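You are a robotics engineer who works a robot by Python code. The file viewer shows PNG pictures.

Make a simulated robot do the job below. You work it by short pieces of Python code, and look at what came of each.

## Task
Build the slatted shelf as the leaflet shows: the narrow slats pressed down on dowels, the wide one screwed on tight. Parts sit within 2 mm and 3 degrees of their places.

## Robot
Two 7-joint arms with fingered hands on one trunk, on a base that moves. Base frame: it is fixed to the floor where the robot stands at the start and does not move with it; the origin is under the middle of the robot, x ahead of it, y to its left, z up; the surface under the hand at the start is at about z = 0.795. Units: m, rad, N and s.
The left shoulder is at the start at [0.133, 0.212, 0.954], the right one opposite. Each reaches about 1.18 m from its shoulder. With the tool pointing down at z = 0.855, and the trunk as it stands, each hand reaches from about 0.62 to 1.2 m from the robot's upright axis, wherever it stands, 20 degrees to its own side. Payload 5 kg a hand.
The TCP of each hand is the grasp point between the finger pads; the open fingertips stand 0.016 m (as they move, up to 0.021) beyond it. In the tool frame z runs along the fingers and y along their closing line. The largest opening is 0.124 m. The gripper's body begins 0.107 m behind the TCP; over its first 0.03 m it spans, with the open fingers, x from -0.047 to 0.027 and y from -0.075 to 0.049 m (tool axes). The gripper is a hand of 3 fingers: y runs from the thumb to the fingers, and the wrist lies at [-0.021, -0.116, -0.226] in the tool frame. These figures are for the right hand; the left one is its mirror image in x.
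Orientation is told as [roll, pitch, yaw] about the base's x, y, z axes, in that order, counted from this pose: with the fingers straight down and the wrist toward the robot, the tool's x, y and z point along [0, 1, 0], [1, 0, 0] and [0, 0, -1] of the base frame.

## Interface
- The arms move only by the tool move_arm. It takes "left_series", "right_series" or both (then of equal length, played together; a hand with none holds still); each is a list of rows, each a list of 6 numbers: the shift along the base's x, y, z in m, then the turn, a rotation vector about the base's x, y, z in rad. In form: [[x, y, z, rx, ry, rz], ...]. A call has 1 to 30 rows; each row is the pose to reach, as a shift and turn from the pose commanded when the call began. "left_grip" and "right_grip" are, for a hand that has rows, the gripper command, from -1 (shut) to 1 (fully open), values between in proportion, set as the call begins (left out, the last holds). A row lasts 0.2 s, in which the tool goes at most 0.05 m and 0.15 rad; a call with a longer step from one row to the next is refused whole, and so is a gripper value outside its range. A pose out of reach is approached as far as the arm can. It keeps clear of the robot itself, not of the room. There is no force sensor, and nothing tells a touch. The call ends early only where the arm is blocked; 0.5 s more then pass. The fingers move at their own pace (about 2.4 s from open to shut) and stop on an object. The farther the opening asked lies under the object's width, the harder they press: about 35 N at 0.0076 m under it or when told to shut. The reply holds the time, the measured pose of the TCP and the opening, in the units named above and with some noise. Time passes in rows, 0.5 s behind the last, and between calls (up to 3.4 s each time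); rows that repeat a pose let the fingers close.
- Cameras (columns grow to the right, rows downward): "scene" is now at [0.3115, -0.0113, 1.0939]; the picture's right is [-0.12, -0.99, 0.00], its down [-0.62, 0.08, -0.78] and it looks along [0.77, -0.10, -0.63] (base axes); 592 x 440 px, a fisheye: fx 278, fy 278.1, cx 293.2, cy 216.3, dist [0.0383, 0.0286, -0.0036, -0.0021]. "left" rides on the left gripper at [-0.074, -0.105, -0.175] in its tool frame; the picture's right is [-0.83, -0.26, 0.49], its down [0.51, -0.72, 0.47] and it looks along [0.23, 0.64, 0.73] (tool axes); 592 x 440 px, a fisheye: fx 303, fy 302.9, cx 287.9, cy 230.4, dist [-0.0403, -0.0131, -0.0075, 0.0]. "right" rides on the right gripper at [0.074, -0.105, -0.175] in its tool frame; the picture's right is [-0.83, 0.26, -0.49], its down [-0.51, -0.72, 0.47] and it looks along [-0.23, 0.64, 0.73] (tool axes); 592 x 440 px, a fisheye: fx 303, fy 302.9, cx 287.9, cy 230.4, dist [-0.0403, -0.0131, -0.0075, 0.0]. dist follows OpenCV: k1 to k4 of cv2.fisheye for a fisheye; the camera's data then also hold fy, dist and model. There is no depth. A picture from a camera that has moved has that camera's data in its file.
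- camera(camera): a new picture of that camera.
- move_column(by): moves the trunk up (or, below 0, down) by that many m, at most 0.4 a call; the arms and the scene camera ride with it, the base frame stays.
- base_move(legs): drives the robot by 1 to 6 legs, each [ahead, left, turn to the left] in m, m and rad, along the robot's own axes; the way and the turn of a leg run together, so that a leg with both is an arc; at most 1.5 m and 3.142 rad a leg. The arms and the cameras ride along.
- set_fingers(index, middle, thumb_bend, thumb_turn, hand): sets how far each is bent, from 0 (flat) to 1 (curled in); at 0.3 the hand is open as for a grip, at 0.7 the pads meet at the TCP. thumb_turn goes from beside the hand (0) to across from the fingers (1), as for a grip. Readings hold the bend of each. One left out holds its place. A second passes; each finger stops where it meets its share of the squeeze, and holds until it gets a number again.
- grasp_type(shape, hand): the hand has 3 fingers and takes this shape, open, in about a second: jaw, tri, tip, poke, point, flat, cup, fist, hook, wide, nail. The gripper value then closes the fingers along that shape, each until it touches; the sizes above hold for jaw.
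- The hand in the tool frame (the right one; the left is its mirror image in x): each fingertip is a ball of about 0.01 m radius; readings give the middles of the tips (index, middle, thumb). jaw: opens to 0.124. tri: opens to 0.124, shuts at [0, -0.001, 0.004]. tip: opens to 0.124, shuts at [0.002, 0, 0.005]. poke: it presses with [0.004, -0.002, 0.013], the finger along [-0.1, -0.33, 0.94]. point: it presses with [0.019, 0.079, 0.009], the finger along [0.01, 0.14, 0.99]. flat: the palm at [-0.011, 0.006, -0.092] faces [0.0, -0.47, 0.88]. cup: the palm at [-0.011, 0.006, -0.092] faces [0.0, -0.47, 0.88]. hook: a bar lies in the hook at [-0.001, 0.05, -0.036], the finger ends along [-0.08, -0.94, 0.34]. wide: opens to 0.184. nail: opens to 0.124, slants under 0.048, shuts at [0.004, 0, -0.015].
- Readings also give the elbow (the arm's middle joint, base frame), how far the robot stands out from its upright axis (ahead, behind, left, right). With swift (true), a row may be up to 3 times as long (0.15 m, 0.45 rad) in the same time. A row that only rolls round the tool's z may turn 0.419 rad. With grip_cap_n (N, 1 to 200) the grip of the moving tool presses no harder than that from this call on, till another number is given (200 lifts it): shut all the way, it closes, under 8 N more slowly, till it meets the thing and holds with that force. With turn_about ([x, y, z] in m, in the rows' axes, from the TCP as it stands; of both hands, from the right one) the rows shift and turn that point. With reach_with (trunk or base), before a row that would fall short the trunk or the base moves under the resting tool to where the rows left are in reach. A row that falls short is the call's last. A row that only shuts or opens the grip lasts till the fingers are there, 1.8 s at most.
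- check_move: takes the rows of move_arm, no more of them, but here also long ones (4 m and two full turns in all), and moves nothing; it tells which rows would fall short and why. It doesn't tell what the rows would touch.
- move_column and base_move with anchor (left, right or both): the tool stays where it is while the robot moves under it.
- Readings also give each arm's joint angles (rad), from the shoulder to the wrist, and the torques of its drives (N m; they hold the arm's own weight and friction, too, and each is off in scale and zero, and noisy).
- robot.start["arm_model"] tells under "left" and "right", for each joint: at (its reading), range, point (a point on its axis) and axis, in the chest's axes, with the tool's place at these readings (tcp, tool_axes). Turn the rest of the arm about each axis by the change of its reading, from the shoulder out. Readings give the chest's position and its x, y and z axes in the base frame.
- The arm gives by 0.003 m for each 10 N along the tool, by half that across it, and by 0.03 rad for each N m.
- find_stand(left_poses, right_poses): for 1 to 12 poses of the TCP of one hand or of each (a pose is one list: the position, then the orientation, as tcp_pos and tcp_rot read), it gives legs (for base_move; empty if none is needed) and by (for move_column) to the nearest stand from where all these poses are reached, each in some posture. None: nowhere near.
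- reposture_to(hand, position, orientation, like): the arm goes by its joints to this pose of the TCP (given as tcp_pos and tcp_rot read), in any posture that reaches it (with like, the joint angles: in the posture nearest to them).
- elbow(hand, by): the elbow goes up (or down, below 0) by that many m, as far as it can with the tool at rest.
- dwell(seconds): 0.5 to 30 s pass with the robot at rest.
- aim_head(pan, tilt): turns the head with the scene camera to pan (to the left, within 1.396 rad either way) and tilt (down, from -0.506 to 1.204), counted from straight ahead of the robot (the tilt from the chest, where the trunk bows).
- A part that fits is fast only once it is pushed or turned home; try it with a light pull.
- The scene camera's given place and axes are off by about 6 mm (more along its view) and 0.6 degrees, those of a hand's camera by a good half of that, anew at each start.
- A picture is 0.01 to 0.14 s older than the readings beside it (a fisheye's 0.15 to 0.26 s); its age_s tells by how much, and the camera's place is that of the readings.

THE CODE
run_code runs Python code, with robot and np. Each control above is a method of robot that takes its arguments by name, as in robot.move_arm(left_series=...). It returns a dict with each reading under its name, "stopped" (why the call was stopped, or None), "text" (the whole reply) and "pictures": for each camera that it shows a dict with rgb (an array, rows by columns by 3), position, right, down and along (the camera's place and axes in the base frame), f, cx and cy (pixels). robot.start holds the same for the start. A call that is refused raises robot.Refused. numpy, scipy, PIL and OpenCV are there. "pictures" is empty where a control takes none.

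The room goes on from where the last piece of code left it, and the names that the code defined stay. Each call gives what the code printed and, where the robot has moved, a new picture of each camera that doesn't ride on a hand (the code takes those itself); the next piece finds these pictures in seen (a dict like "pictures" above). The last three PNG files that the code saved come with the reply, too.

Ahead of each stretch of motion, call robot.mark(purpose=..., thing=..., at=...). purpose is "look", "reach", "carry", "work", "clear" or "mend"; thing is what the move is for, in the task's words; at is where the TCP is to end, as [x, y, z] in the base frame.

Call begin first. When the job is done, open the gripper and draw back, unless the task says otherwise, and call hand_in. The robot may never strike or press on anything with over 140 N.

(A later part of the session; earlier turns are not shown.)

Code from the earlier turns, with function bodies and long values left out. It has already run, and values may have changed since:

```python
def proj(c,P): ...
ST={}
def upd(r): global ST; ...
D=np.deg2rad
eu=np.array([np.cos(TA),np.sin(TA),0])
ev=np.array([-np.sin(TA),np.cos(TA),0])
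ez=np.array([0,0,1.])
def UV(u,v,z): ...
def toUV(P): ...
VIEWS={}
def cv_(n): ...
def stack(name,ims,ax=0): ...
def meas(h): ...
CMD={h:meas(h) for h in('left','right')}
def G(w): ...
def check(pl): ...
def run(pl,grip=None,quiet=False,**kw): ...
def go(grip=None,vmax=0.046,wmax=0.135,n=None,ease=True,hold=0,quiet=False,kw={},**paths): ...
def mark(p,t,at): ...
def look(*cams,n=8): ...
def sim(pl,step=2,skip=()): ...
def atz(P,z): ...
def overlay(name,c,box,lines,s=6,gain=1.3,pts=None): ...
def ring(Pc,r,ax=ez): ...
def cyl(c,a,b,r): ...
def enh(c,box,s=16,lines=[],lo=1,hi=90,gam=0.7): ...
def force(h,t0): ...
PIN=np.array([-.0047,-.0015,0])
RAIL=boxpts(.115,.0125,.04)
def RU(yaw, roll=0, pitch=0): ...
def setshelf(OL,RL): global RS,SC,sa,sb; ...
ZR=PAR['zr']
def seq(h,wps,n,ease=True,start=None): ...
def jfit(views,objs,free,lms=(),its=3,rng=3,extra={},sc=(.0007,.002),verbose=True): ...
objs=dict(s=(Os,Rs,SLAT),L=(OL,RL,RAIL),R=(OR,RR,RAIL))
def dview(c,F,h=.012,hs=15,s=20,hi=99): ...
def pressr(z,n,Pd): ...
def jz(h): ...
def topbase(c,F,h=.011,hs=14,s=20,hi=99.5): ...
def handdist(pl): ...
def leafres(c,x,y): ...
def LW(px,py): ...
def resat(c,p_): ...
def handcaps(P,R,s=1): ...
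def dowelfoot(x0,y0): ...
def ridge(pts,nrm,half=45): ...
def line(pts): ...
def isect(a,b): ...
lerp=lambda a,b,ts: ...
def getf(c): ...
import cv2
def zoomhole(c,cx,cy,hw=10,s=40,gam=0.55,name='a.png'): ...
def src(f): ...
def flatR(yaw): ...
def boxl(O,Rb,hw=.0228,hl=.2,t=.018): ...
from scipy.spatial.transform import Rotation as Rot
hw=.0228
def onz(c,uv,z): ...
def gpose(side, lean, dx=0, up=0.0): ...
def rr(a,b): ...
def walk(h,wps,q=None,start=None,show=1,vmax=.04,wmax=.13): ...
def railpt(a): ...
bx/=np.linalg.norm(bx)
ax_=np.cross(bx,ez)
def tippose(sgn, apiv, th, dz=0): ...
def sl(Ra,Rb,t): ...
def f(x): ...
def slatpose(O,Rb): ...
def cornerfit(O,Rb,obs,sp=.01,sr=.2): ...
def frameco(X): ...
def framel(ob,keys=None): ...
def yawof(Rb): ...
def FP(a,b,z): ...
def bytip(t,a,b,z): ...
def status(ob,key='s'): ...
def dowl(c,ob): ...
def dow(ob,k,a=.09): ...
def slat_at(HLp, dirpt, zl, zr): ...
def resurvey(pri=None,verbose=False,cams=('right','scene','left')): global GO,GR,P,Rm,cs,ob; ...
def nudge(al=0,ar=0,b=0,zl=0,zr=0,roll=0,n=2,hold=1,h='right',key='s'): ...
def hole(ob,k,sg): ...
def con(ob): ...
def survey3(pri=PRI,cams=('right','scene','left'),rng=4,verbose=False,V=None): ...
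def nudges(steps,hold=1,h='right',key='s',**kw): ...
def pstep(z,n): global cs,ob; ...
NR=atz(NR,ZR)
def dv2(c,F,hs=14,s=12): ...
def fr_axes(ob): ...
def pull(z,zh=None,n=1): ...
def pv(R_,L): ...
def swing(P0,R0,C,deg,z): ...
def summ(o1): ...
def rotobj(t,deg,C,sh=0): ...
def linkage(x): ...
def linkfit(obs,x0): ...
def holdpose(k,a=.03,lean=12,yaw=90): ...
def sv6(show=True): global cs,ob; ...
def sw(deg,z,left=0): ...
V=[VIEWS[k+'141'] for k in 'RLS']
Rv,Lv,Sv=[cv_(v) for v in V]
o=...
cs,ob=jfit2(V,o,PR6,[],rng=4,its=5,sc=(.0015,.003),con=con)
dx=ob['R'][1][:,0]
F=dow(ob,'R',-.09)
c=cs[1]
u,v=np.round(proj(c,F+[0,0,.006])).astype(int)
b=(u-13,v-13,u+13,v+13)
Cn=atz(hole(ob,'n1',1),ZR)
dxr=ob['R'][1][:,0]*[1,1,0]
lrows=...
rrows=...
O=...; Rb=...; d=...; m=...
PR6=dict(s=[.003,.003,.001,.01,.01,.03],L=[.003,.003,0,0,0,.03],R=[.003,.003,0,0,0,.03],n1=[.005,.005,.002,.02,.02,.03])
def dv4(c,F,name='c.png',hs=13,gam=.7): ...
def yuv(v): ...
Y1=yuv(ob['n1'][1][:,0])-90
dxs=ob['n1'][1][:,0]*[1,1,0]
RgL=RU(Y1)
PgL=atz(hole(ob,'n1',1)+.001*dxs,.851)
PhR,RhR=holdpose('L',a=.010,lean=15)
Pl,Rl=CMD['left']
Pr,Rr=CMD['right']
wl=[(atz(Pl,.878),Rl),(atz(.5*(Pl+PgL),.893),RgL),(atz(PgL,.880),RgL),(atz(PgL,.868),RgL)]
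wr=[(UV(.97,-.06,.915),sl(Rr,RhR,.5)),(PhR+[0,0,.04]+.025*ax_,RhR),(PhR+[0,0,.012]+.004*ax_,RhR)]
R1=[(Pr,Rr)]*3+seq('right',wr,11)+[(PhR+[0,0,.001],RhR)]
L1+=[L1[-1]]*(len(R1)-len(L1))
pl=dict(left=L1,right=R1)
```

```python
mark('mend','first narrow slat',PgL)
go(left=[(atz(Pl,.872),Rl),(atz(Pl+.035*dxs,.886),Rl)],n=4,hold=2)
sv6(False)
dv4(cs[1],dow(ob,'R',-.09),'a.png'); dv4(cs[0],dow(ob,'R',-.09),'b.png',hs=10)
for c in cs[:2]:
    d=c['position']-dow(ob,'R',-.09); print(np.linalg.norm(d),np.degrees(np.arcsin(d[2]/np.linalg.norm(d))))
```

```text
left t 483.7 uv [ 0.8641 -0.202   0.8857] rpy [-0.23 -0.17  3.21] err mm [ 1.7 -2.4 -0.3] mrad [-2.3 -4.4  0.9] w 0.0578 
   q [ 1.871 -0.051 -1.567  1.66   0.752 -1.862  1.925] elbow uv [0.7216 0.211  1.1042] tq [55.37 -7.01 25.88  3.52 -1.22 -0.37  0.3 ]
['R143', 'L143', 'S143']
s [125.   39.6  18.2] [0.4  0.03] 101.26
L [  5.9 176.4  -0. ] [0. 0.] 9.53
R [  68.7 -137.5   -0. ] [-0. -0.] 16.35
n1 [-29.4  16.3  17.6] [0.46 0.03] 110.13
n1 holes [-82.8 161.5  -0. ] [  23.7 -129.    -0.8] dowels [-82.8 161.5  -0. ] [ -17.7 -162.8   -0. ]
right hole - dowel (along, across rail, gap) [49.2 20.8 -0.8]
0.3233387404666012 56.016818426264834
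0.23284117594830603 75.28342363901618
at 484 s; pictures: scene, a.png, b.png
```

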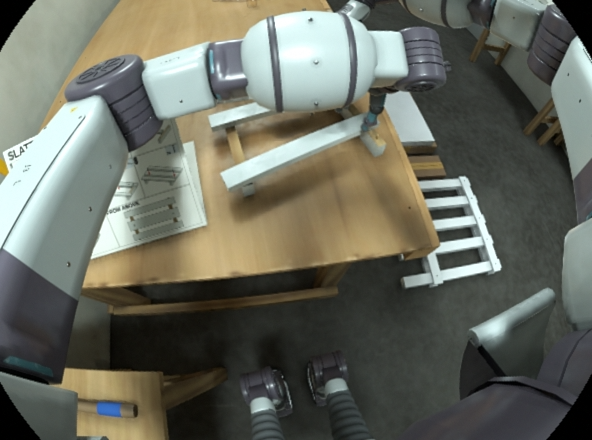

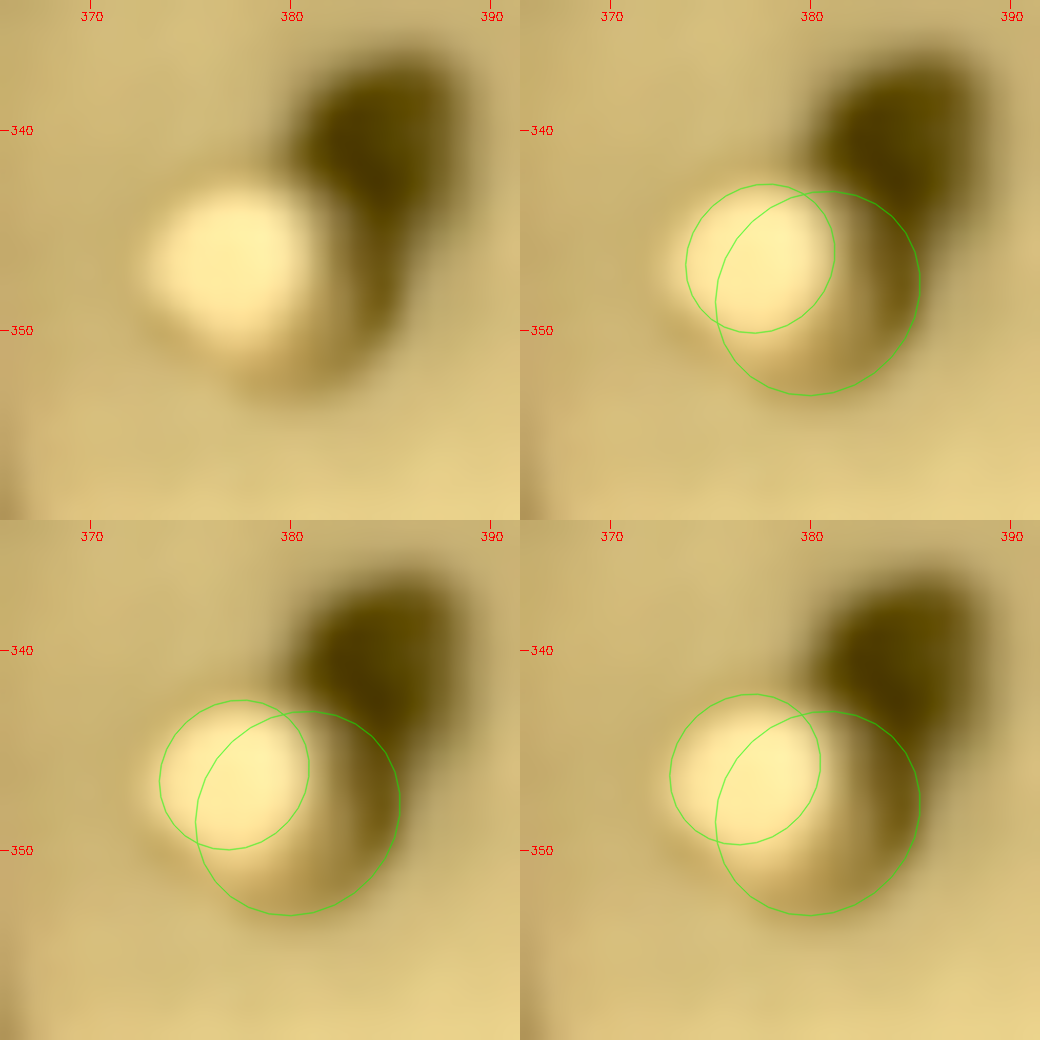

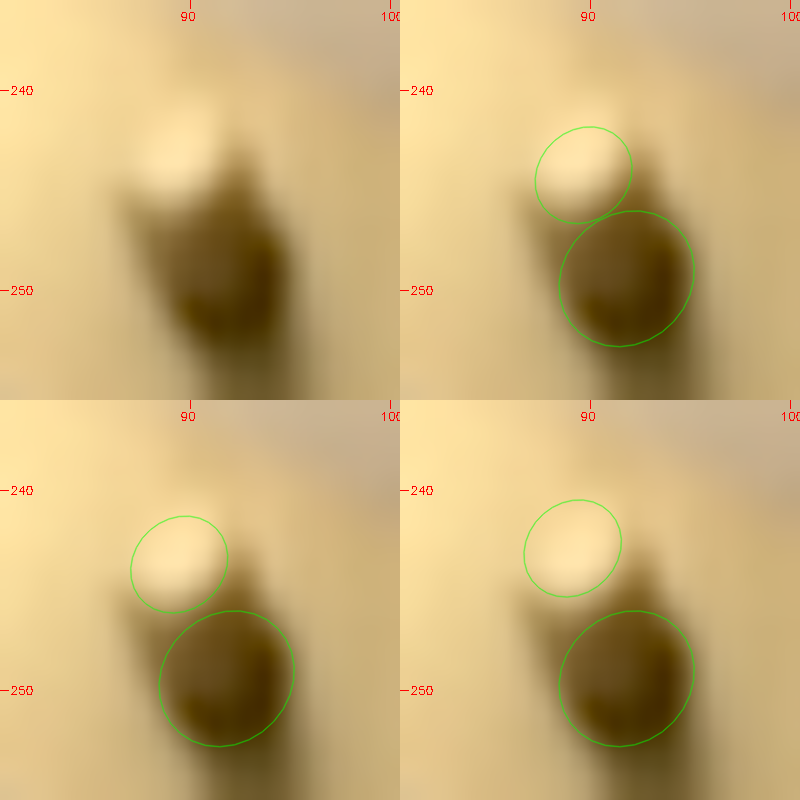

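```python
def topview(c,F,hs=.02,s=10,name=''):
    n=int(2*hs*1e3*s); g=np.linspace(hs,-hs,n); A,B=np.meshgrid(g,g,indexing='ij')
    W=F+A[...,None]*eu+B[...,None]*ev; uv=proj(c,W.reshape(-1,3)).reshape(n,n,2).astype(np.float32)
    im=cv2.remap(c['f32'].astype(np.float32),uv[...,0],uv[...,1],cv2.INTER_CUBIC); lo,hi=np.percentile(im,1),np.percentile(im,99)
    im=(np.clip((im-lo)/(hi-lo),0,1)*255).astype(np.uint8).copy()
    for r in(4,8,10,12,14,16): cv2.circle(im,(n//2,n//2),r*s,(0,255,0) if r!=12 else (255,0,0),1)
    cv2.putText(im,name,(5,20),cv2.FONT_HERSHEY_SIMPLEX,.7,(0,0,255),2); return im
ims=[topview(cs[1],dow(ob,'R',-.09),name='L143 now'),topview(cs[0],dow(ob,'R',-.09),name='R143 now')]
for n in('R48','R49','R50'):
    ob0={'R':(atz(NR+.09*sa,ZR),np.stack([sa,sb,ez],1),RAIL)}
    c1,o1=jfit([VIEWS[n]],ob0,dict(R=[.004,.004,0,0,0,.04]),[],rng=5,its=5,sc=(.0003,.0005),verbose=False); ims.append(topview(c1[0],dow(o1,'R',-.09),name=n+' 12.5'))
for n in('R119','R120','R118'):
    ob0={'R':(FP(0,-154,0),np.stack([ax_,bx,ez],1),RAIL)}
    c1,o1=jfit([VIEWS[n]],ob0,dict(R=[.004,.004,0,0,0,.04]),[],rng=6,its=6,sc=(.0003,.0005),verbose=False); ims.append(topview(c1[0],dow(o1,'R',.09),name=n+' far'))
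stack('a.png',[np.hstack(ims[:4]),np.hstack(ims[4:])])
```

```text
at 484 s; pictures: a.png
```

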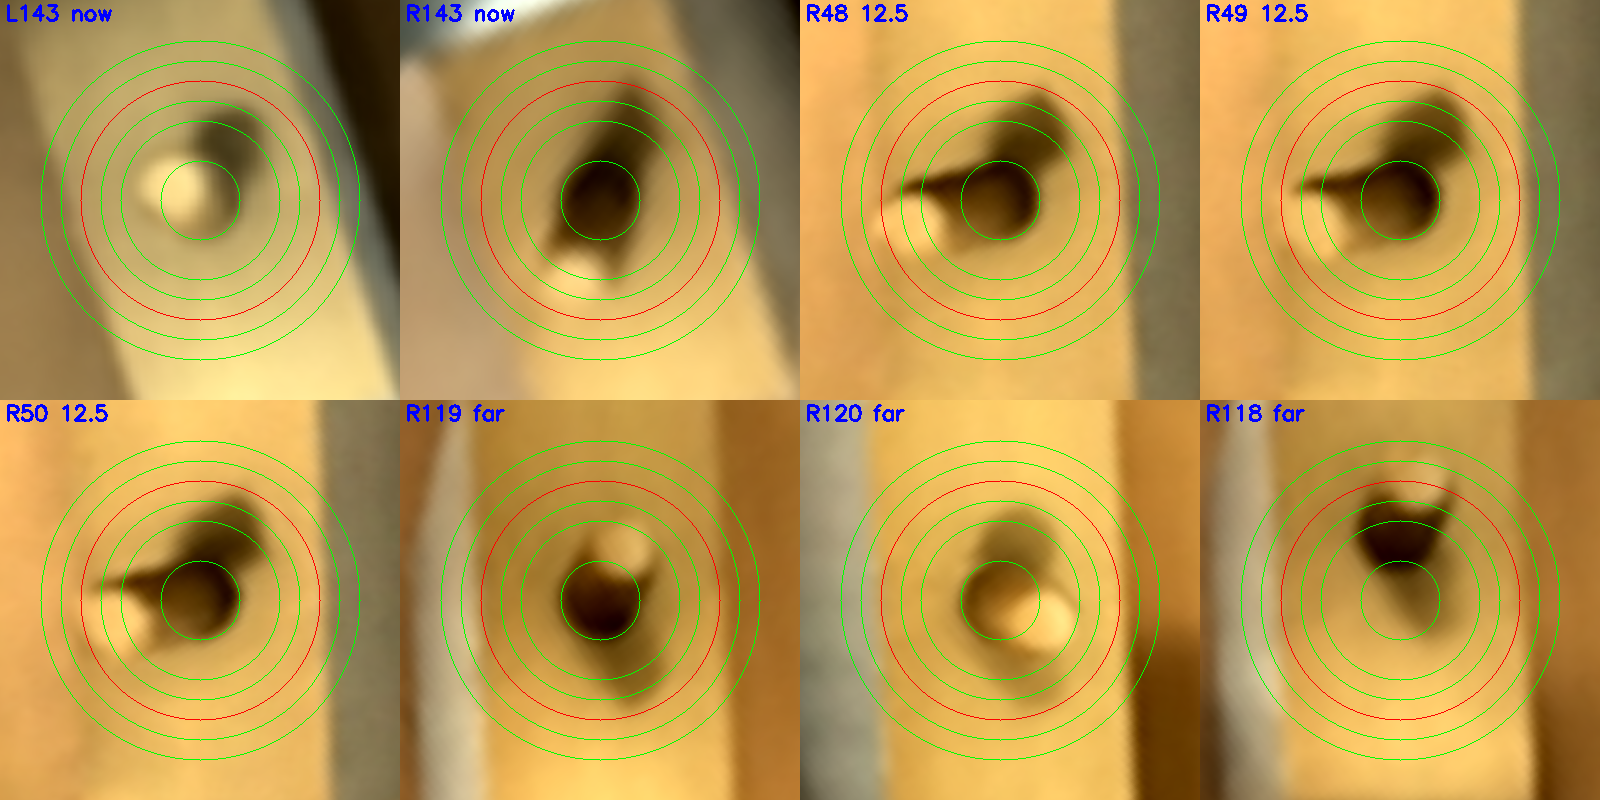

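```python
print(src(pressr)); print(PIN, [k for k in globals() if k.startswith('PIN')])
for n in('L99','L100','L101','L102'):
    if n in VIEWS: st=VIEWS[n]['st']; print(n,np.round(toUV(np.array(st['right_tcp_pos'])),4),np.round(np.degrees(st['right_tcp_rot']),1),st['right_fingertips'],st['right_width'])
```

```text
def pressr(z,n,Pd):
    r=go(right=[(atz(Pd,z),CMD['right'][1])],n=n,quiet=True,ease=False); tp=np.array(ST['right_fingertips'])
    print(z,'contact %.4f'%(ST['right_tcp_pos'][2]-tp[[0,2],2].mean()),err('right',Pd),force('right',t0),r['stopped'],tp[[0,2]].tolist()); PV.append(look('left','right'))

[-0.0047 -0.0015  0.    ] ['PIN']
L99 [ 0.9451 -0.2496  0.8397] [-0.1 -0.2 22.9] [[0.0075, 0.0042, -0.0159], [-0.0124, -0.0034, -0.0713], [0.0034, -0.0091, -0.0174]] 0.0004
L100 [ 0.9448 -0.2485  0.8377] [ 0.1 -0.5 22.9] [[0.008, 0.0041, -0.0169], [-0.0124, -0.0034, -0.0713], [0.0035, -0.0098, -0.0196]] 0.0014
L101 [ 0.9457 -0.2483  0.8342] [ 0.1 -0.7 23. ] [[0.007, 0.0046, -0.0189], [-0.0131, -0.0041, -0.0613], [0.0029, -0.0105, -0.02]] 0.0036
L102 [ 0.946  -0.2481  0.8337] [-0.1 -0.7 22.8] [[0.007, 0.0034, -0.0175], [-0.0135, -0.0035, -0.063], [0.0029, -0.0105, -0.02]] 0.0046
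at 484 s; pictures: none, as the robot has not moved
```

```python
dxs=ob['n1'][1][:,0]*[1,1,0]; Y1=yuv(dxs)-90; RgL=RU(Y1); PgL=atz(hole(ob,'n1',1)+.001*dxs,.851)
DRn=dow(ob,'R',-.09); RpR=RU(yuv(ob['R'][1][:,0])+90); PINR=np.array([.005,-.0025,0]); PdR=atz(DRn-RpR@PINR,.849); print(toUV(PdR))
mark('mend','near right dowel',PdR)
upd(robot.grasp_type(shape='nail',hand='right'))
Pl,Rl=CMD['left']; Pr,Rr=CMD['right']
L1=seq('left',[(atz(.5*(Pl+PgL),.892),RgL),(atz(PgL,.882),RgL)],9)
R1=[(Pr,Rr)]*2+seq('right',[(atz(.5*(Pr+PdR),.912),sl(Rr,RpR,.5)),(atz(PdR,.885),RpR),(atz(PdR,.868),RpR)],11)+[(atz(PdR,.857),RpR),(PdR,RpR),(PdR,RpR)]
L1+=[L1[-1]]*(len(R1)-len(L1)); pl=dict(left=L1,right=R1); check(pl); sim(pl); handdist(pl)
```

```text
[ 0.8364 -0.2558  0.849 ]
every row is in reach
left fingertips at the last pose, as now bent (base frame): [[0.763, -0.233, 0.877], [0.763, -0.209, 0.877], [0.684, -0.224, 0.878]]
right fingertips at the last pose, as now bent (base frame): [[0.683, -0.482, 0.846], [0.692, -0.557, 0.904], [0.675, -0.621, 0.846]]
left ['94 elb/le', '95 elb/le', '104 elb/le', '83 fing/le', '71 fing/le', '71 fing/le', '71 fing/le', '71 fing/le', '71 fing/le'] 
  q [ 1.8521  0.5504 -1.6007  2.3147  0.7206 -1.8593  1.9315] elbow [0.6378 0.4824 1.106 ]
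right ['346 fing/le', '346 fing/le', '350 fing/le', '358 fing/le', '367 fing/le', '370 fing/le', '369 fing/le', '369 fing/le', '369 fing/le'] 
  q [ 2.0573  1.2212 -1.8157  1.8193 -0.989   1.115   1.7418] elbow [ 0.5522 -0.6167  1.192 ]
['49 fing/fing', '66 fing/fing', '83 fing/fing', '103 fing/fing', '130 fing/fing', '160 fing/fing', '193 cam/fing', '198 cam/fing', '197 cam/fing', '188 cam/fing', '182 cam/fing', '185 cam/fing', '188 cam/fing', '192 cam/fing', '196 cam/fing', '196 cam/fing']
at 485 s; pictures: scene
```

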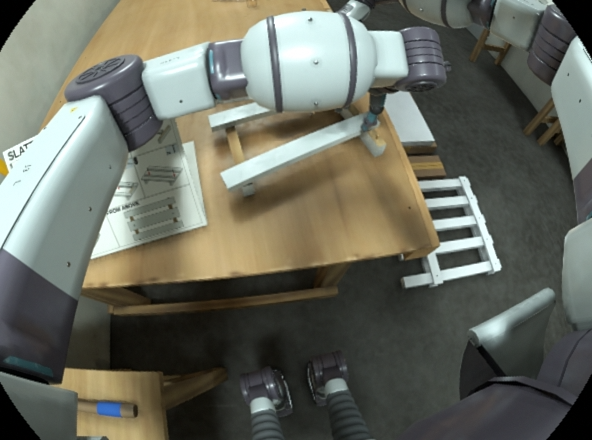

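```python
run(pl,dict(right=-1))
tr=np.array(ST['right_joint torques']); print(ST['right_fingertips'])
sv6(False); cs0,ob0=cs,ob
DRn=dow(ob,'R',-.09); P,Rm=meas('right'); tp=np.array(ST['right_fingertips']); print('dowel in tool',np.round((DRn-P)@Rm*1e3,1),'notch',np.round(tp[[0,2]].mean(0)*1e3,1))
ims=[]
for c,hs in((cs[1],30),(cs[0],30),(cs[2],15)):
    u,v=np.round(proj(c,DRn+[0,0,.01])).astype(int); u=min(u,591-hs); ims.append(enh(c,(u-hs,v-hs,u+hs,v+hs),s=270//hs,hi=99,lines=cyl(c,DRn,DRn+.011*ez,.004)+[np.array([DRn,DRn+.04*ez])]))
stack('a.png',ims,ax=1); dv4(cs[1],DRn,'b.png',hs=10)
```

```text
left t 490.4 uv [0.7583 0.0646 0.8829] rpy [0.   0.06 0.29] err mm [2.4 1.4 0.9] mrad [-0.4  0.9  3.7] w 0.0578 
   q [ 2.051  0.532 -1.787  2.311  0.819 -1.731  2.058] elbow uv [0.654  0.4777 1.1796] tq [49.29  0.37 22.96  2.15 -1.18 -0.48  0.3 ]
right t 490.4 uv [ 0.836  -0.2569  0.8486] rpy [ 0.17  0.   86.12] err mm [-0.4 -1.2 -0.4] mrad [-0.9  2.8 -3. ] w 0.0093 
   q [ 2.068  1.222 -1.826  1.819 -0.984  1.115  1.742] elbow uv [ 0.5541 -0.6188  1.1902] tq [21.88  0.22 13.77  1.64  1.23 -0.05  0.23]
[[0.0059, 0.0099, -0.0142], [-0.0125, -0.0035, -0.056], [0.003, -0.0203, -0.0167]]
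['R144', 'L144', 'S144']
s [124.8  39.5  17.6] [0.34 0.11] 101.18
L [  6.  176.1   0. ] [0. 0.] 9.69
R [  68.3 -137.8   -0. ] [ 0. -0.] 16.4
n1 [-29.3  15.8  17. ] [1.04 0.42] 110.1
n1 holes [-82.8 160.9  -1.1] [  23.6 -129.6   -0.9] dowels [-82.8 160.9   0. ] [ -18.  -163.2   -0. ]
right hole - dowel (along, across rail, gap) [49.3 20.4 -0.9]
dowel in tool [ 4.6 -1.8 13.7] notch [  4.4  -5.2 -15.4]
at 491 s; pictures: scene, a.png, b.png
```

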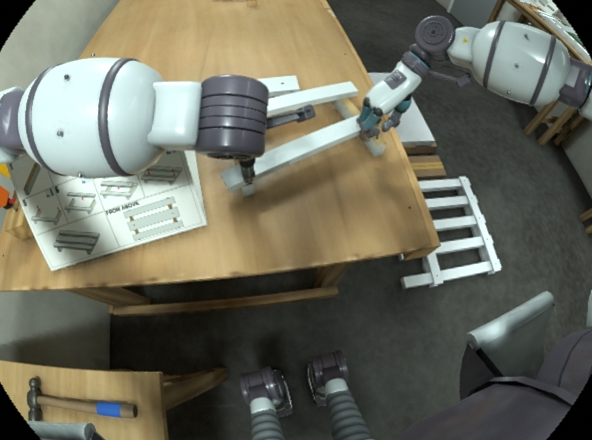

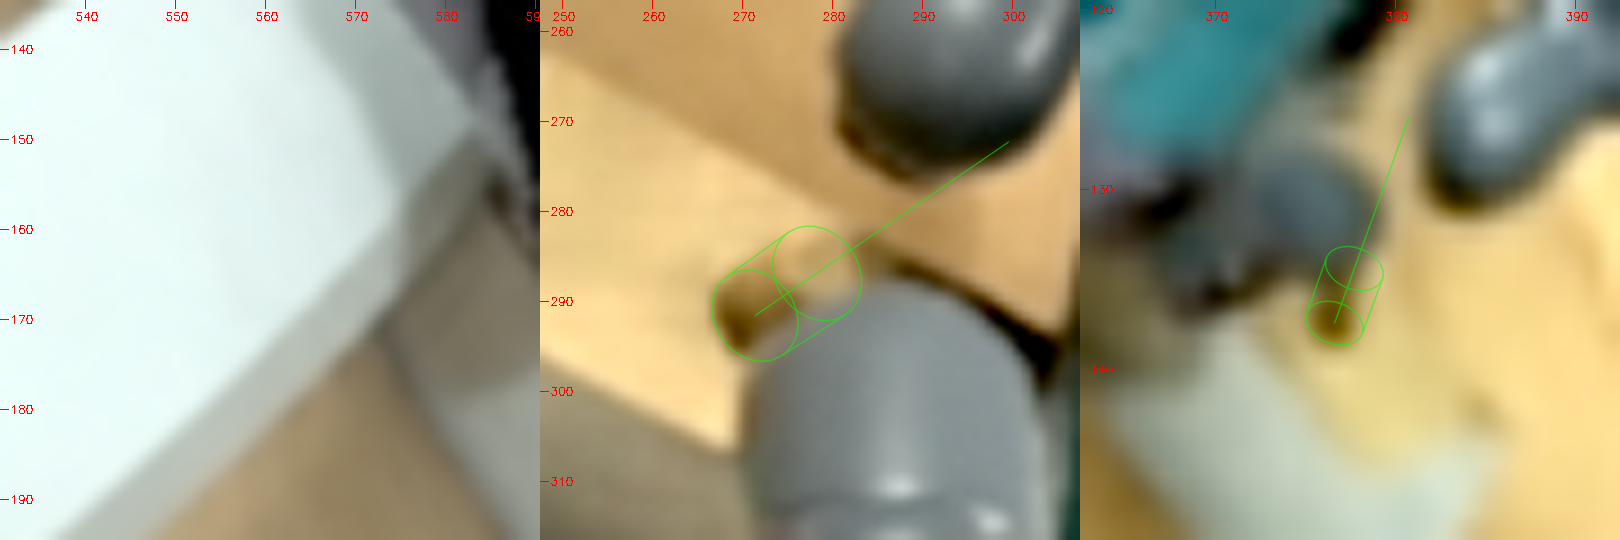

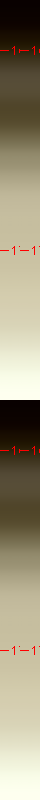

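```python
mark('look','near right dowel',CMD['left'][0])
Pl,Rl=CMD['left']
go(left=[(Pl,RU(-3))],n=4,hold=1)
upd_=ST['right_fingertips']; print(upd_,ST['right_width'])
sv6(False); cs0,ob0=cs,ob
DRn=dow(ob,'R',-.09); P,Rm=meas('right'); tp=np.array(ST['right_fingertips']); print('dowel in tool',np.round((DRn-P)@Rm*1e3,1),'notch',np.round(tp[[0,2]].mean(0)*1e3,1))
ims=[]
for c,hs in((cs[1],30),(cs[0],30),(cs[2],15)):
    u,v=np.round(proj(c,DRn+[0,0,.01])).astype(int); u=min(u,591-hs); ims.append(enh(c,(u-hs,v-hs,u+hs,v+hs),s=270//hs,hi=99,lines=cyl(c,DRn,DRn+.011*ez,.004)+[np.array([DRn,DRn+.04*ez])]))
stack('a.png',ims,ax=1); dv4(cs[1],DRn,'b.png',hs=10)
```

```text
left t 492.0 uv [0.7561 0.0641 0.8816] rpy [  0.    -0.34 -25.15] err mm [ 0.2  1.  -0.4] mrad [-0.3 -6.  -2.7] w 0.0578 
   q [ 2.094  0.654 -1.843  2.358  0.721 -1.405  1.669] elbow uv [0.6173 0.5225 1.1965] tq [46.72  0.43 22.94  2.71 -1.26  0.13  0.35]
[[0.0073, 0.0052, -0.0147], [-0.013, -0.004, -0.0668], [0.002, -0.0088, -0.0169]] 0.0
['R145', 'L145', 'S145']
s [124.9  38.8  17.9] [0.18 0.02] 101.25
L [  6.  175.5   0. ] [-0.  0.] 9.66
R [  68.7 -138.3   -0. ] [0. 0.] 16.39
n1 [-29.4  15.2  17.7] [0.91 0.47] 110.05
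n1 holes [-82.8 160.4  -0.6] [  23.3 -130.3    0.1] dowels [-82.8 160.4   0. ] [ -17.6 -163.7   -0. ]
right hole - dowel (along, across rail, gap) [48.7 20.5  0.1]
dowel in tool [ 4.5 -2.3 13.7] notch [  4.6  -1.8 -15.8]
at 495 s; pictures: scene, a.png, b.png
```

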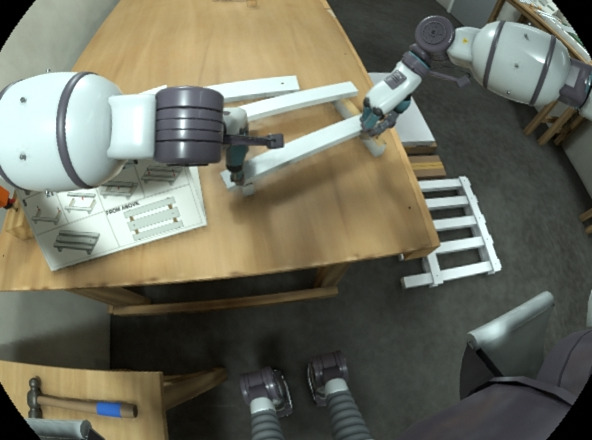

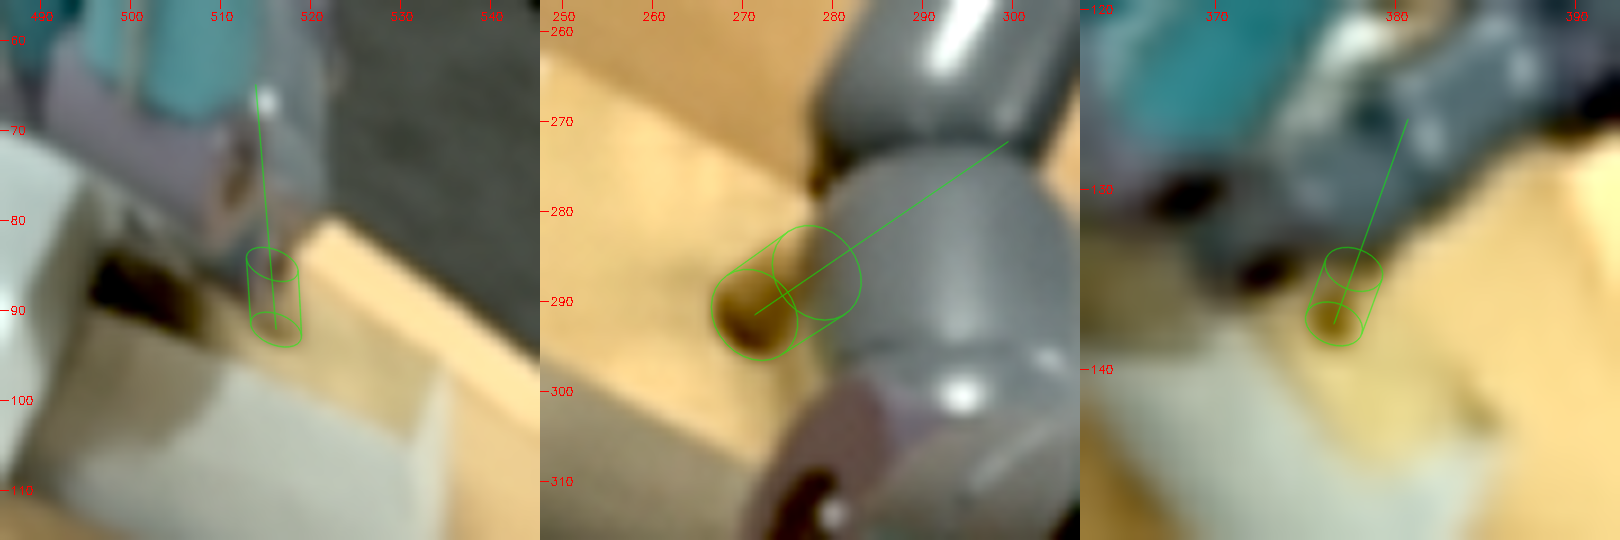

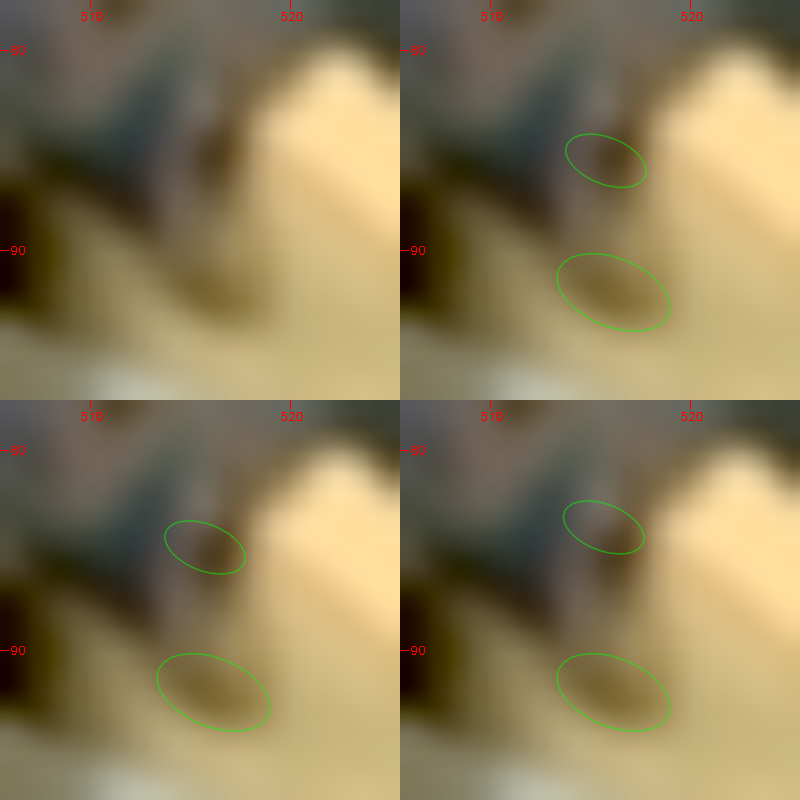

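```python
mark('mend','near right dowel',atz(PdR,.835))
tr=np.array(ST['right_joint torques']); PVs=[]
def prd(z,n,hold=1):
    r=go(right=[(atz(PdR,z),RpR)],n=n,quiet=True,ease=False,hold=hold); tp=np.array(ST['right_fingertips']); zz=ST['right_tcp_pos'][2]
    print(z,'tcp %.4f lag %.1f contact %.4f'%(zz,(zz-z)*1e3,zz-tp[[0,2],2].mean()),np.round((toUV(meas('right')[0])-toUV(PdR))[:2]*1e3,1),force('right',tr),r['stopped'],tp[[0,2]].tolist()); PVs.append(look('right','left','scene'))
prd(.832,3)
prd(.809,3)
prd(.832,2)
ims=[]
for v in PVs:
    ims.append(np.vstack([enh(cv_(v[0]),(255,262,315,322),s=7,hi=99),enh(cv_(v[1]),(480,55,540,115),s=7,hi=99),enh(cv_(v[2]),(362,120,392,150),s=14,hi=99)]))
stack('a.png',ims,ax=1)
```

```text
0.832 tcp 0.8387 lag 6.7 contact 0.8549 [-0.5 -0.7] [-5.4 -3.8 15.9] None [[0.007, 0.0051, -0.0155], [0.002, -0.0088, -0.0169]]
['R146', 'L146', 'S146']
0.809 tcp 0.8344 lag 25.4 contact 0.8536 [-1.6 -0.3] [-7.  -2.7 48.6] None [[0.0077, 0.0038, -0.0192], [0.0025, -0.0104, -0.0191]]
['R147', 'L147', 'S147']
0.832 tcp 0.8361 lag 4.1 contact 0.8541 [-0.5  1.3] [-2.5  1.3  6.8] None [[0.0077, 0.0042, -0.0167], [0.0029, -0.0106, -0.0194]]
['R148', 'L148', 'S148']
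at 498 s; pictures: scene, a.png
```

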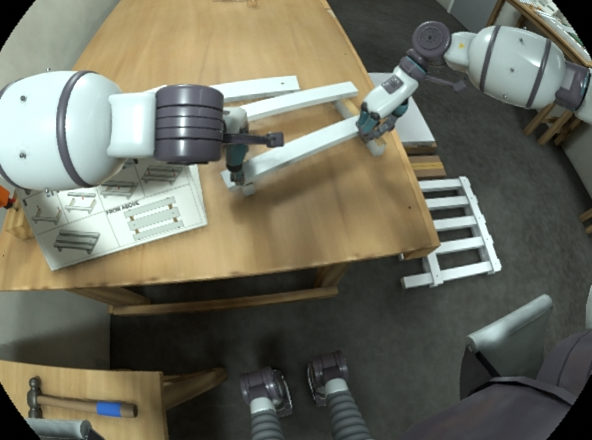

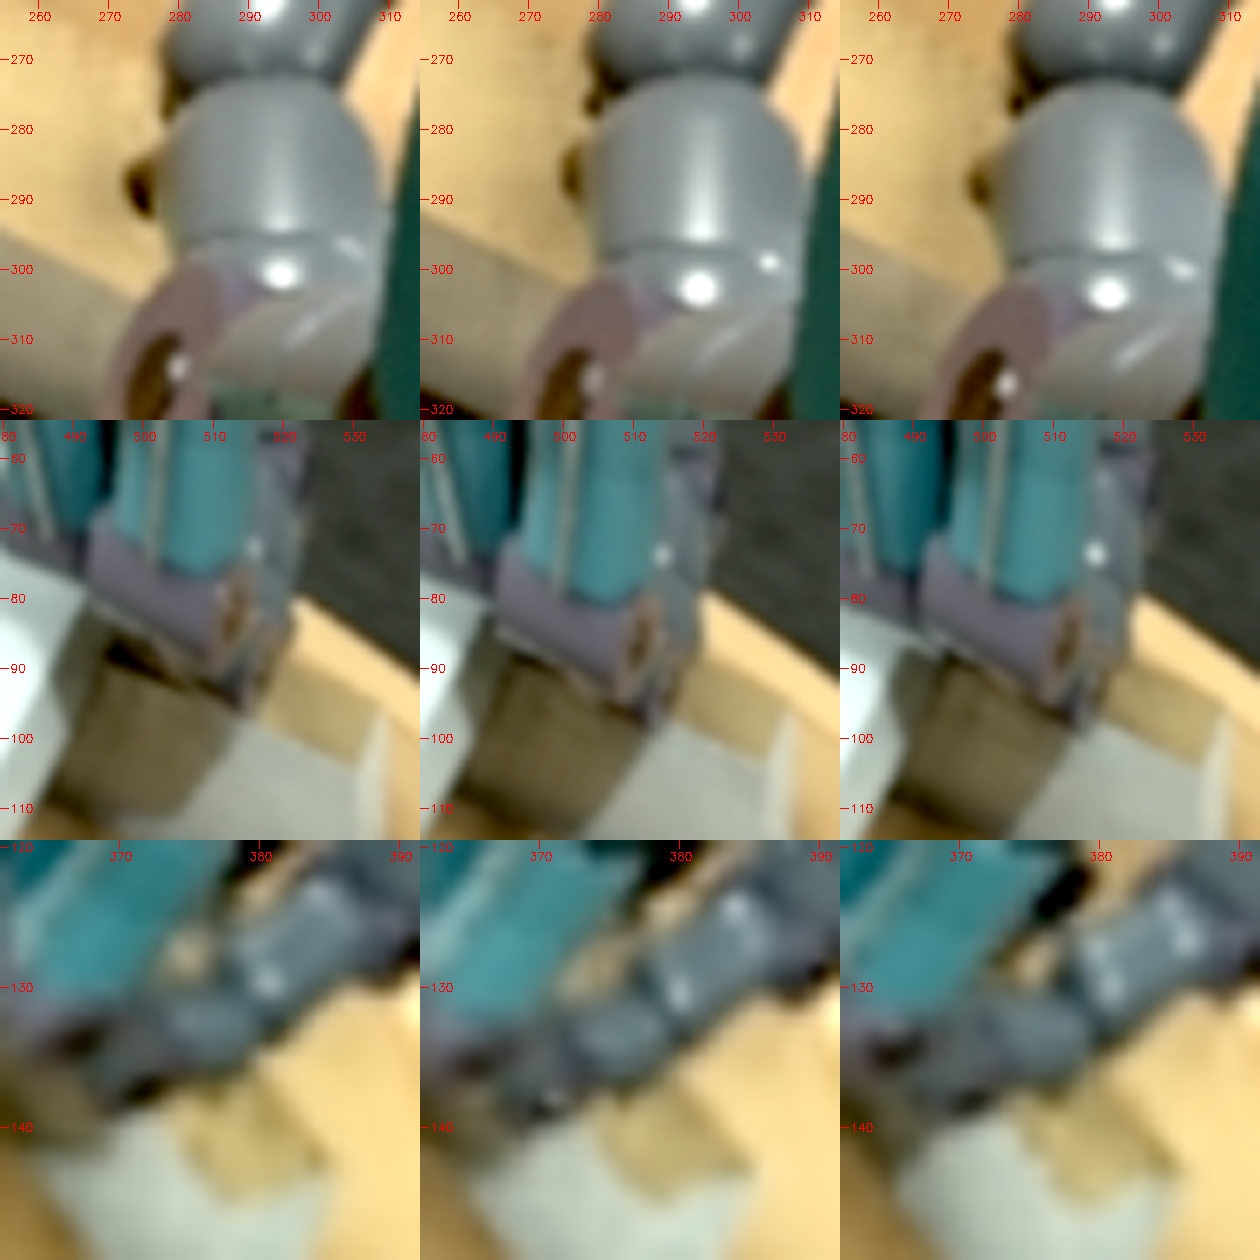

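```python
Cf=dow(ob,'R',.09); dang=yawof(ob['s'][1])-90-yawof(ob['R'][1]); print(dang)
rows_=[swing(PdR,RpR,Cf,dang*t,.8345) for t in(0.05,.3,.6,.88,1.02,1.02)]
mark('mend','right rail',rows_[-1][0])
run(dict(right=rows_))
objs['R']=rotobj(objs['R'],dang,Cf)
sv6(False)
overlay('a.png',cs[0],(100,100,480,400),framel(ob),s=3);overlay('b.png',cs[1],(230,40,592,400),framel(ob),s=3);
```

```text
-5.144434929266648
right t 500.1 uv [ 0.8334 -0.2398  0.839 ] rpy [-0.34  0.06 80.9 ] err mm [1.  0.5 4.5] mrad [ 0.4 -6.1 -2.4] w 0.0 
   q [ 2.037  1.225 -1.813  1.857 -1.031  1.026  1.847] elbow uv [ 0.5494 -0.6188  1.1859] tq [17.82 -0.83  9.49  3.97  1.43  0.01  0.02]
['R149', 'L149', 'S149']
s [125.3  39.1  18.3] [ 0.11 -0.02] 101.29
L [  6.2 176.1  -0. ] [-0.  0.] 9.45
R [  68.1 -133.7   -0. ] [0. 0.] 13.59
n1 [-29.3  16.1  17.8] [0.76 0.41] 110.05
n1 holes [-82.6 161.3  -0.5] [  23.5 -129.4    0.2] dowels [-82.6 161.3  -0. ] [ -19.4 -154.9   -0. ]
right hole - dowel (along, across rail, gap) [47.7 14.7  0.2]
at 503 s; pictures: scene, a.png, b.png
```

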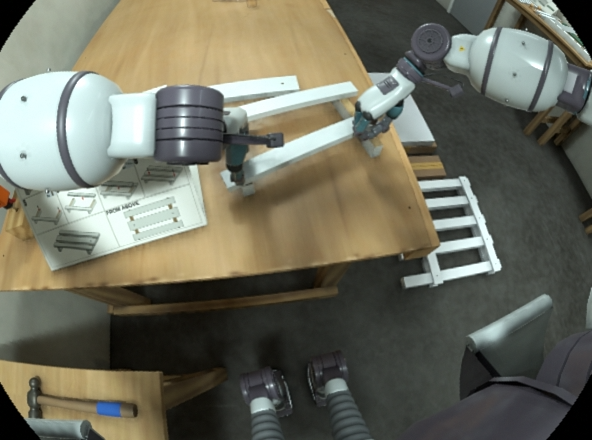

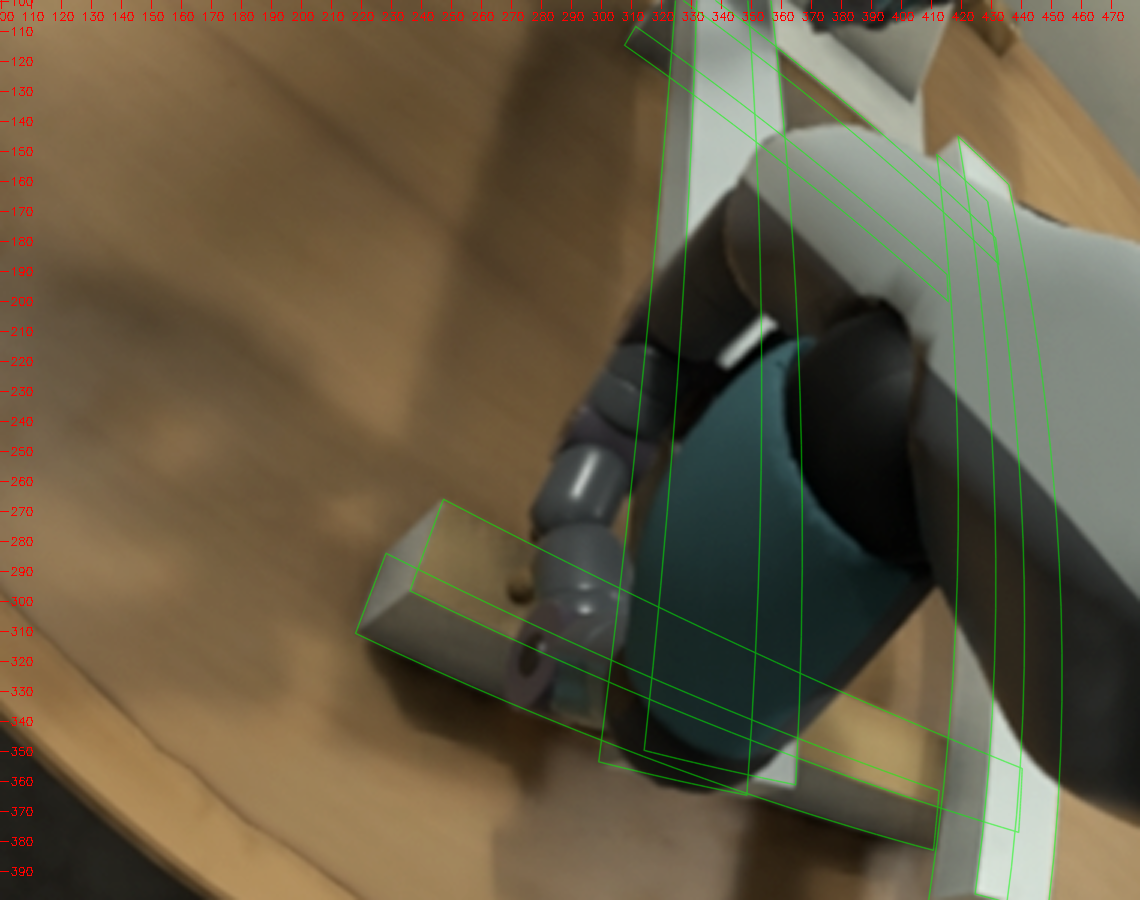

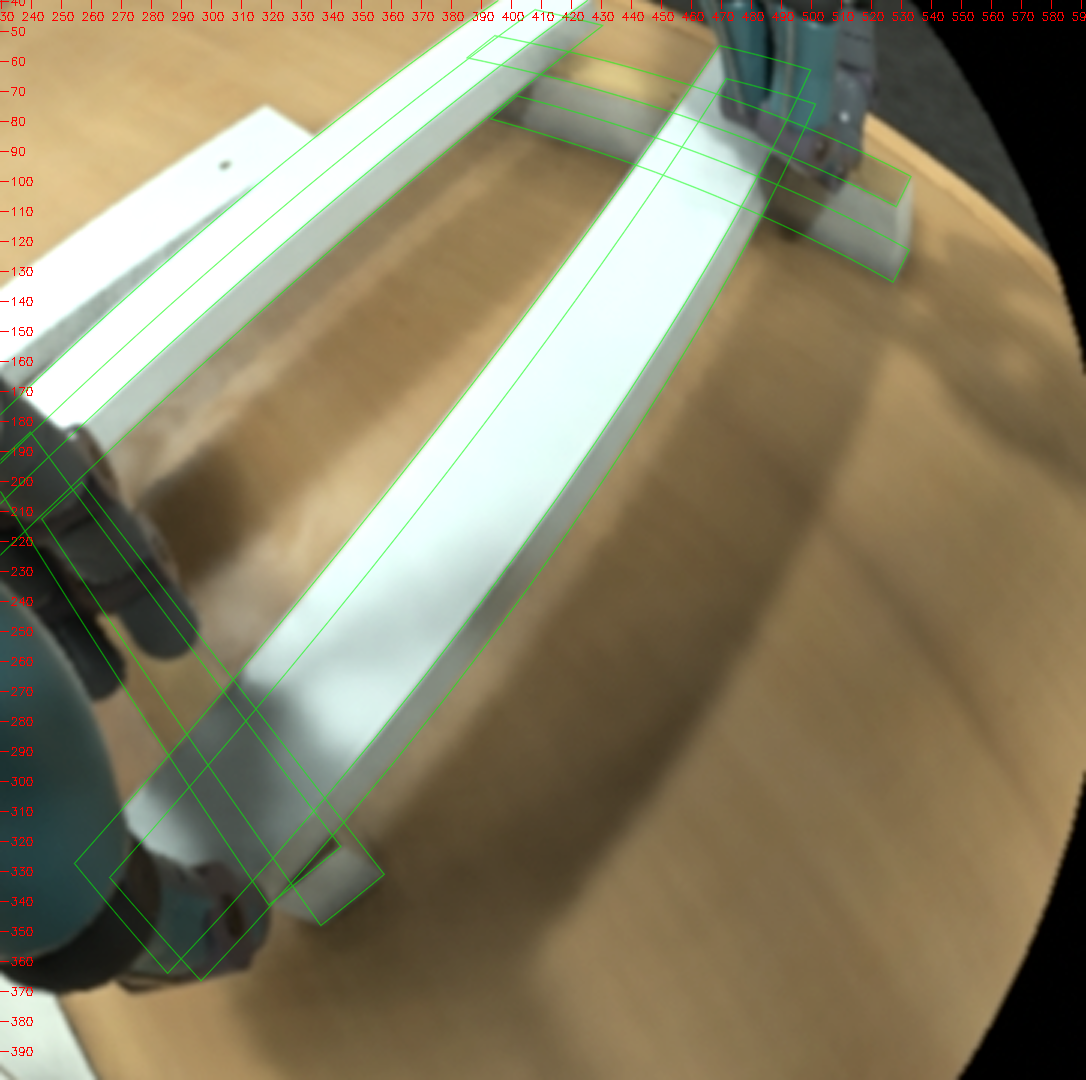

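```python
dxs=ob['n1'][1][:,0]*[1,1,0]; Y1=yuv(dxs)-90; RgL=RU(Y1); PgL=atz(hole(ob,'n1',1)+.001*dxs,.851)
dxl=ob['L'][1][:,0]; RhR=Rot.from_rotvec(np.cross(ez,dxl)*D(15)).as_matrix()@RU(yuv(dxl)+90)
PhR=atz(dow(ob,'L',.008),ZR+.0125)-RhR@np.array([.005,-.002,-.0158]); print(toUV(PhR))
Pl,Rl=CMD['left']; Pr,Rr=CMD['right']
R1=seq('right',[(atz(Pr,.865),Rr),(UV(.875,-.15,.895),sl(Rr,RhR,.4)),(PhR+[0,0,.045]+.02*ax_-.02*bx,RhR),(PhR+[0,0,.014]+.003*ax_,RhR)],13)+[(PhR+[0,0,.005],RhR),(PhR+[0,0,.001],RhR)]
L1=seq('left',[(atz(PgL,.880),RgL)],5)+[(atz(PgL,z),RgL) for z in(.872,.862,.854,.851)]
L1+=[L1[-1]]*(len(R1)-len(L1)); pl=dict(left=L1,right=R1); check(pl); sim(pl); handdist(pl)
print([np.round(frameco(p[0])).tolist() for p in R1])
```

```text
[0.853  0.0834 0.8309]
every row is in reach
left fingertips at the last pose, as now bent (base frame): [[0.764, -0.234, 0.846], [0.764, -0.21, 0.846], [0.685, -0.225, 0.847]]
right fingertips at the last pose, as now bent (base frame): [[0.82, -0.239, 0.849], [0.85, -0.252, 0.894], [0.823, -0.252, 0.849]]
left ['80 fing/le', '72 fing/le', '71 fing/le', '71 fing/le', '70 fing/le', '70 fing/le', '70 fing/le', '70 fing/le'] 
  q [ 2.0083  0.5248 -1.8266  2.2913  0.7538 -1.7114  2.0693] elbow [0.6517 0.4739 1.1617]
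right ['343 fing/le', '287 fing/le', '221 fing/le', '154 fing/le', '88 fing/le', '49 fing/le', '49 fing/le', '50 fing/le'] 
  q [ 2.0245  0.5762 -1.8198  1.5854 -0.9478  0.9663  2.2993] elbow [ 0.7461 -0.3855  1.1696]
['206 fing/fing', '200 fing/fing', '179 fing/fing', '158 fing/fing', '133 fing/fing', '106 fing/fing', '80 fing/fing', '56 fing/fing', '36 fing/fing', '24 fing/fing', '19 fing/fing', '16 fing/fing', '14 fing/fing', '13 fing/fing', '14 fing/fing']
[[-17.0, -143.0, 19.0], [-10.0, -132.0, 43.0], [7.0, -104.0, 53.0], [22.0, -73.0, 59.0], [32.0, -40.0, 60.0], [38.0, -6.0, 59.0], [42.0, 28.0, 58.0], [44.0, 63.0, 55.0], [44.0, 97.0, 52.0], [41.0, 132.0, 47.0], [33.0, 164.0, 39.0], [23.0, 175.0, 20.0], [18.0, 180.0, 10.0], [14.0, 180.0, 1.0], [14.0, 180.0, -3.0]]
at 505 s; pictures: scene
```

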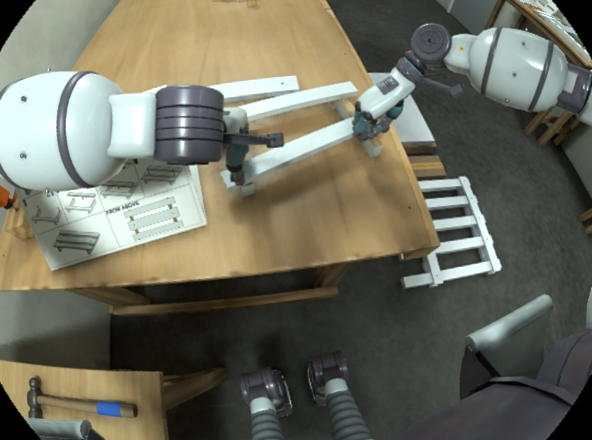

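```python
mark('mend','first narrow slat',PgL)
run(pl)
tl=np.array(ST['left_joint torques']); tr=np.array(ST['right_joint torques']); print(ST['right_fingertips'])
sv6(False)
P,Rm=meas('right'); tp=P+np.array(ST['right_fingertips'])@Rm.T; print('tips on rail',np.round((tp-ob['L'][0])@ob['L'][1]*1e3,1).tolist())
P,Rm=meas('left'); print('left tcp on slat',np.round((P-hole(ob,'n1',1))@ob['n1'][1]*1e3,1))
overlay('a.png',cs[0],(60,100,420,400),framel(ob),s=3);overlay('b.png',cs[1],(200,100,500,400),framel(ob),s=3);
```

```text
left t 508.6 uv [0.7564 0.064  0.8507] rpy [-0.17 -0.17  0.  ] err mm [ 0.2  1.1 -0.3] mrad [-1.7 -3.9  0.2] w 0.0578 
   q [ 2.011  0.527 -1.829  2.297  0.75  -1.71   2.075] elbow uv [0.6528 0.4771 1.1619] tq [48.58  0.05 22.56  3.49 -1.23 -0.51  0.28]
right t 508.6 uv [0.8538 0.0848 0.8313] rpy [15.01 -0.34 79.41] err mm [ 0.8  1.4 -0.6] mrad [5.8 1.4 0.3] w 0.0 
   q [ 2.025  0.578 -1.82   1.588 -0.944  0.96   2.297] elbow uv [ 0.7474 -0.3853  1.1672] tq [33.94 -0.12 13.71  1.38  1.38 -0.45  0.16]
[[0.007, 0.0045, -0.0143], [-0.0123, -0.0039, -0.0667], [0.0004, -0.0083, -0.017]]
['R150', 'L150', 'S150']
s [125.1  39.4  17.8] [0.32 0.07] 101.23
L [  6.1 176.3   0. ] [-0.  0.] 9.48
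R [  67.6 -133.2   -0. ] [ 0. -0.] 13.41
n1 [-29.4  16.3  17.6] [1.1  0.61] 110.03
n1 holes [-82.7 161.5  -0.9] [  23.3 -129.2    0.2] dowels [-82.7 161.5   0. ] [ -20.  -154.1   -0. ]
right hole - dowel (along, across rail, gap) [47.8 14.2  0.2]
tips on rail [[6.8, 7.4, 12.0], [39.0, -1.3, 57.6], [13.9, -5.4, 12.8]]
left tcp on slat [ 1.7 -0.3 16.7]
at 511 s; pictures: scene, a.png, b.png
```

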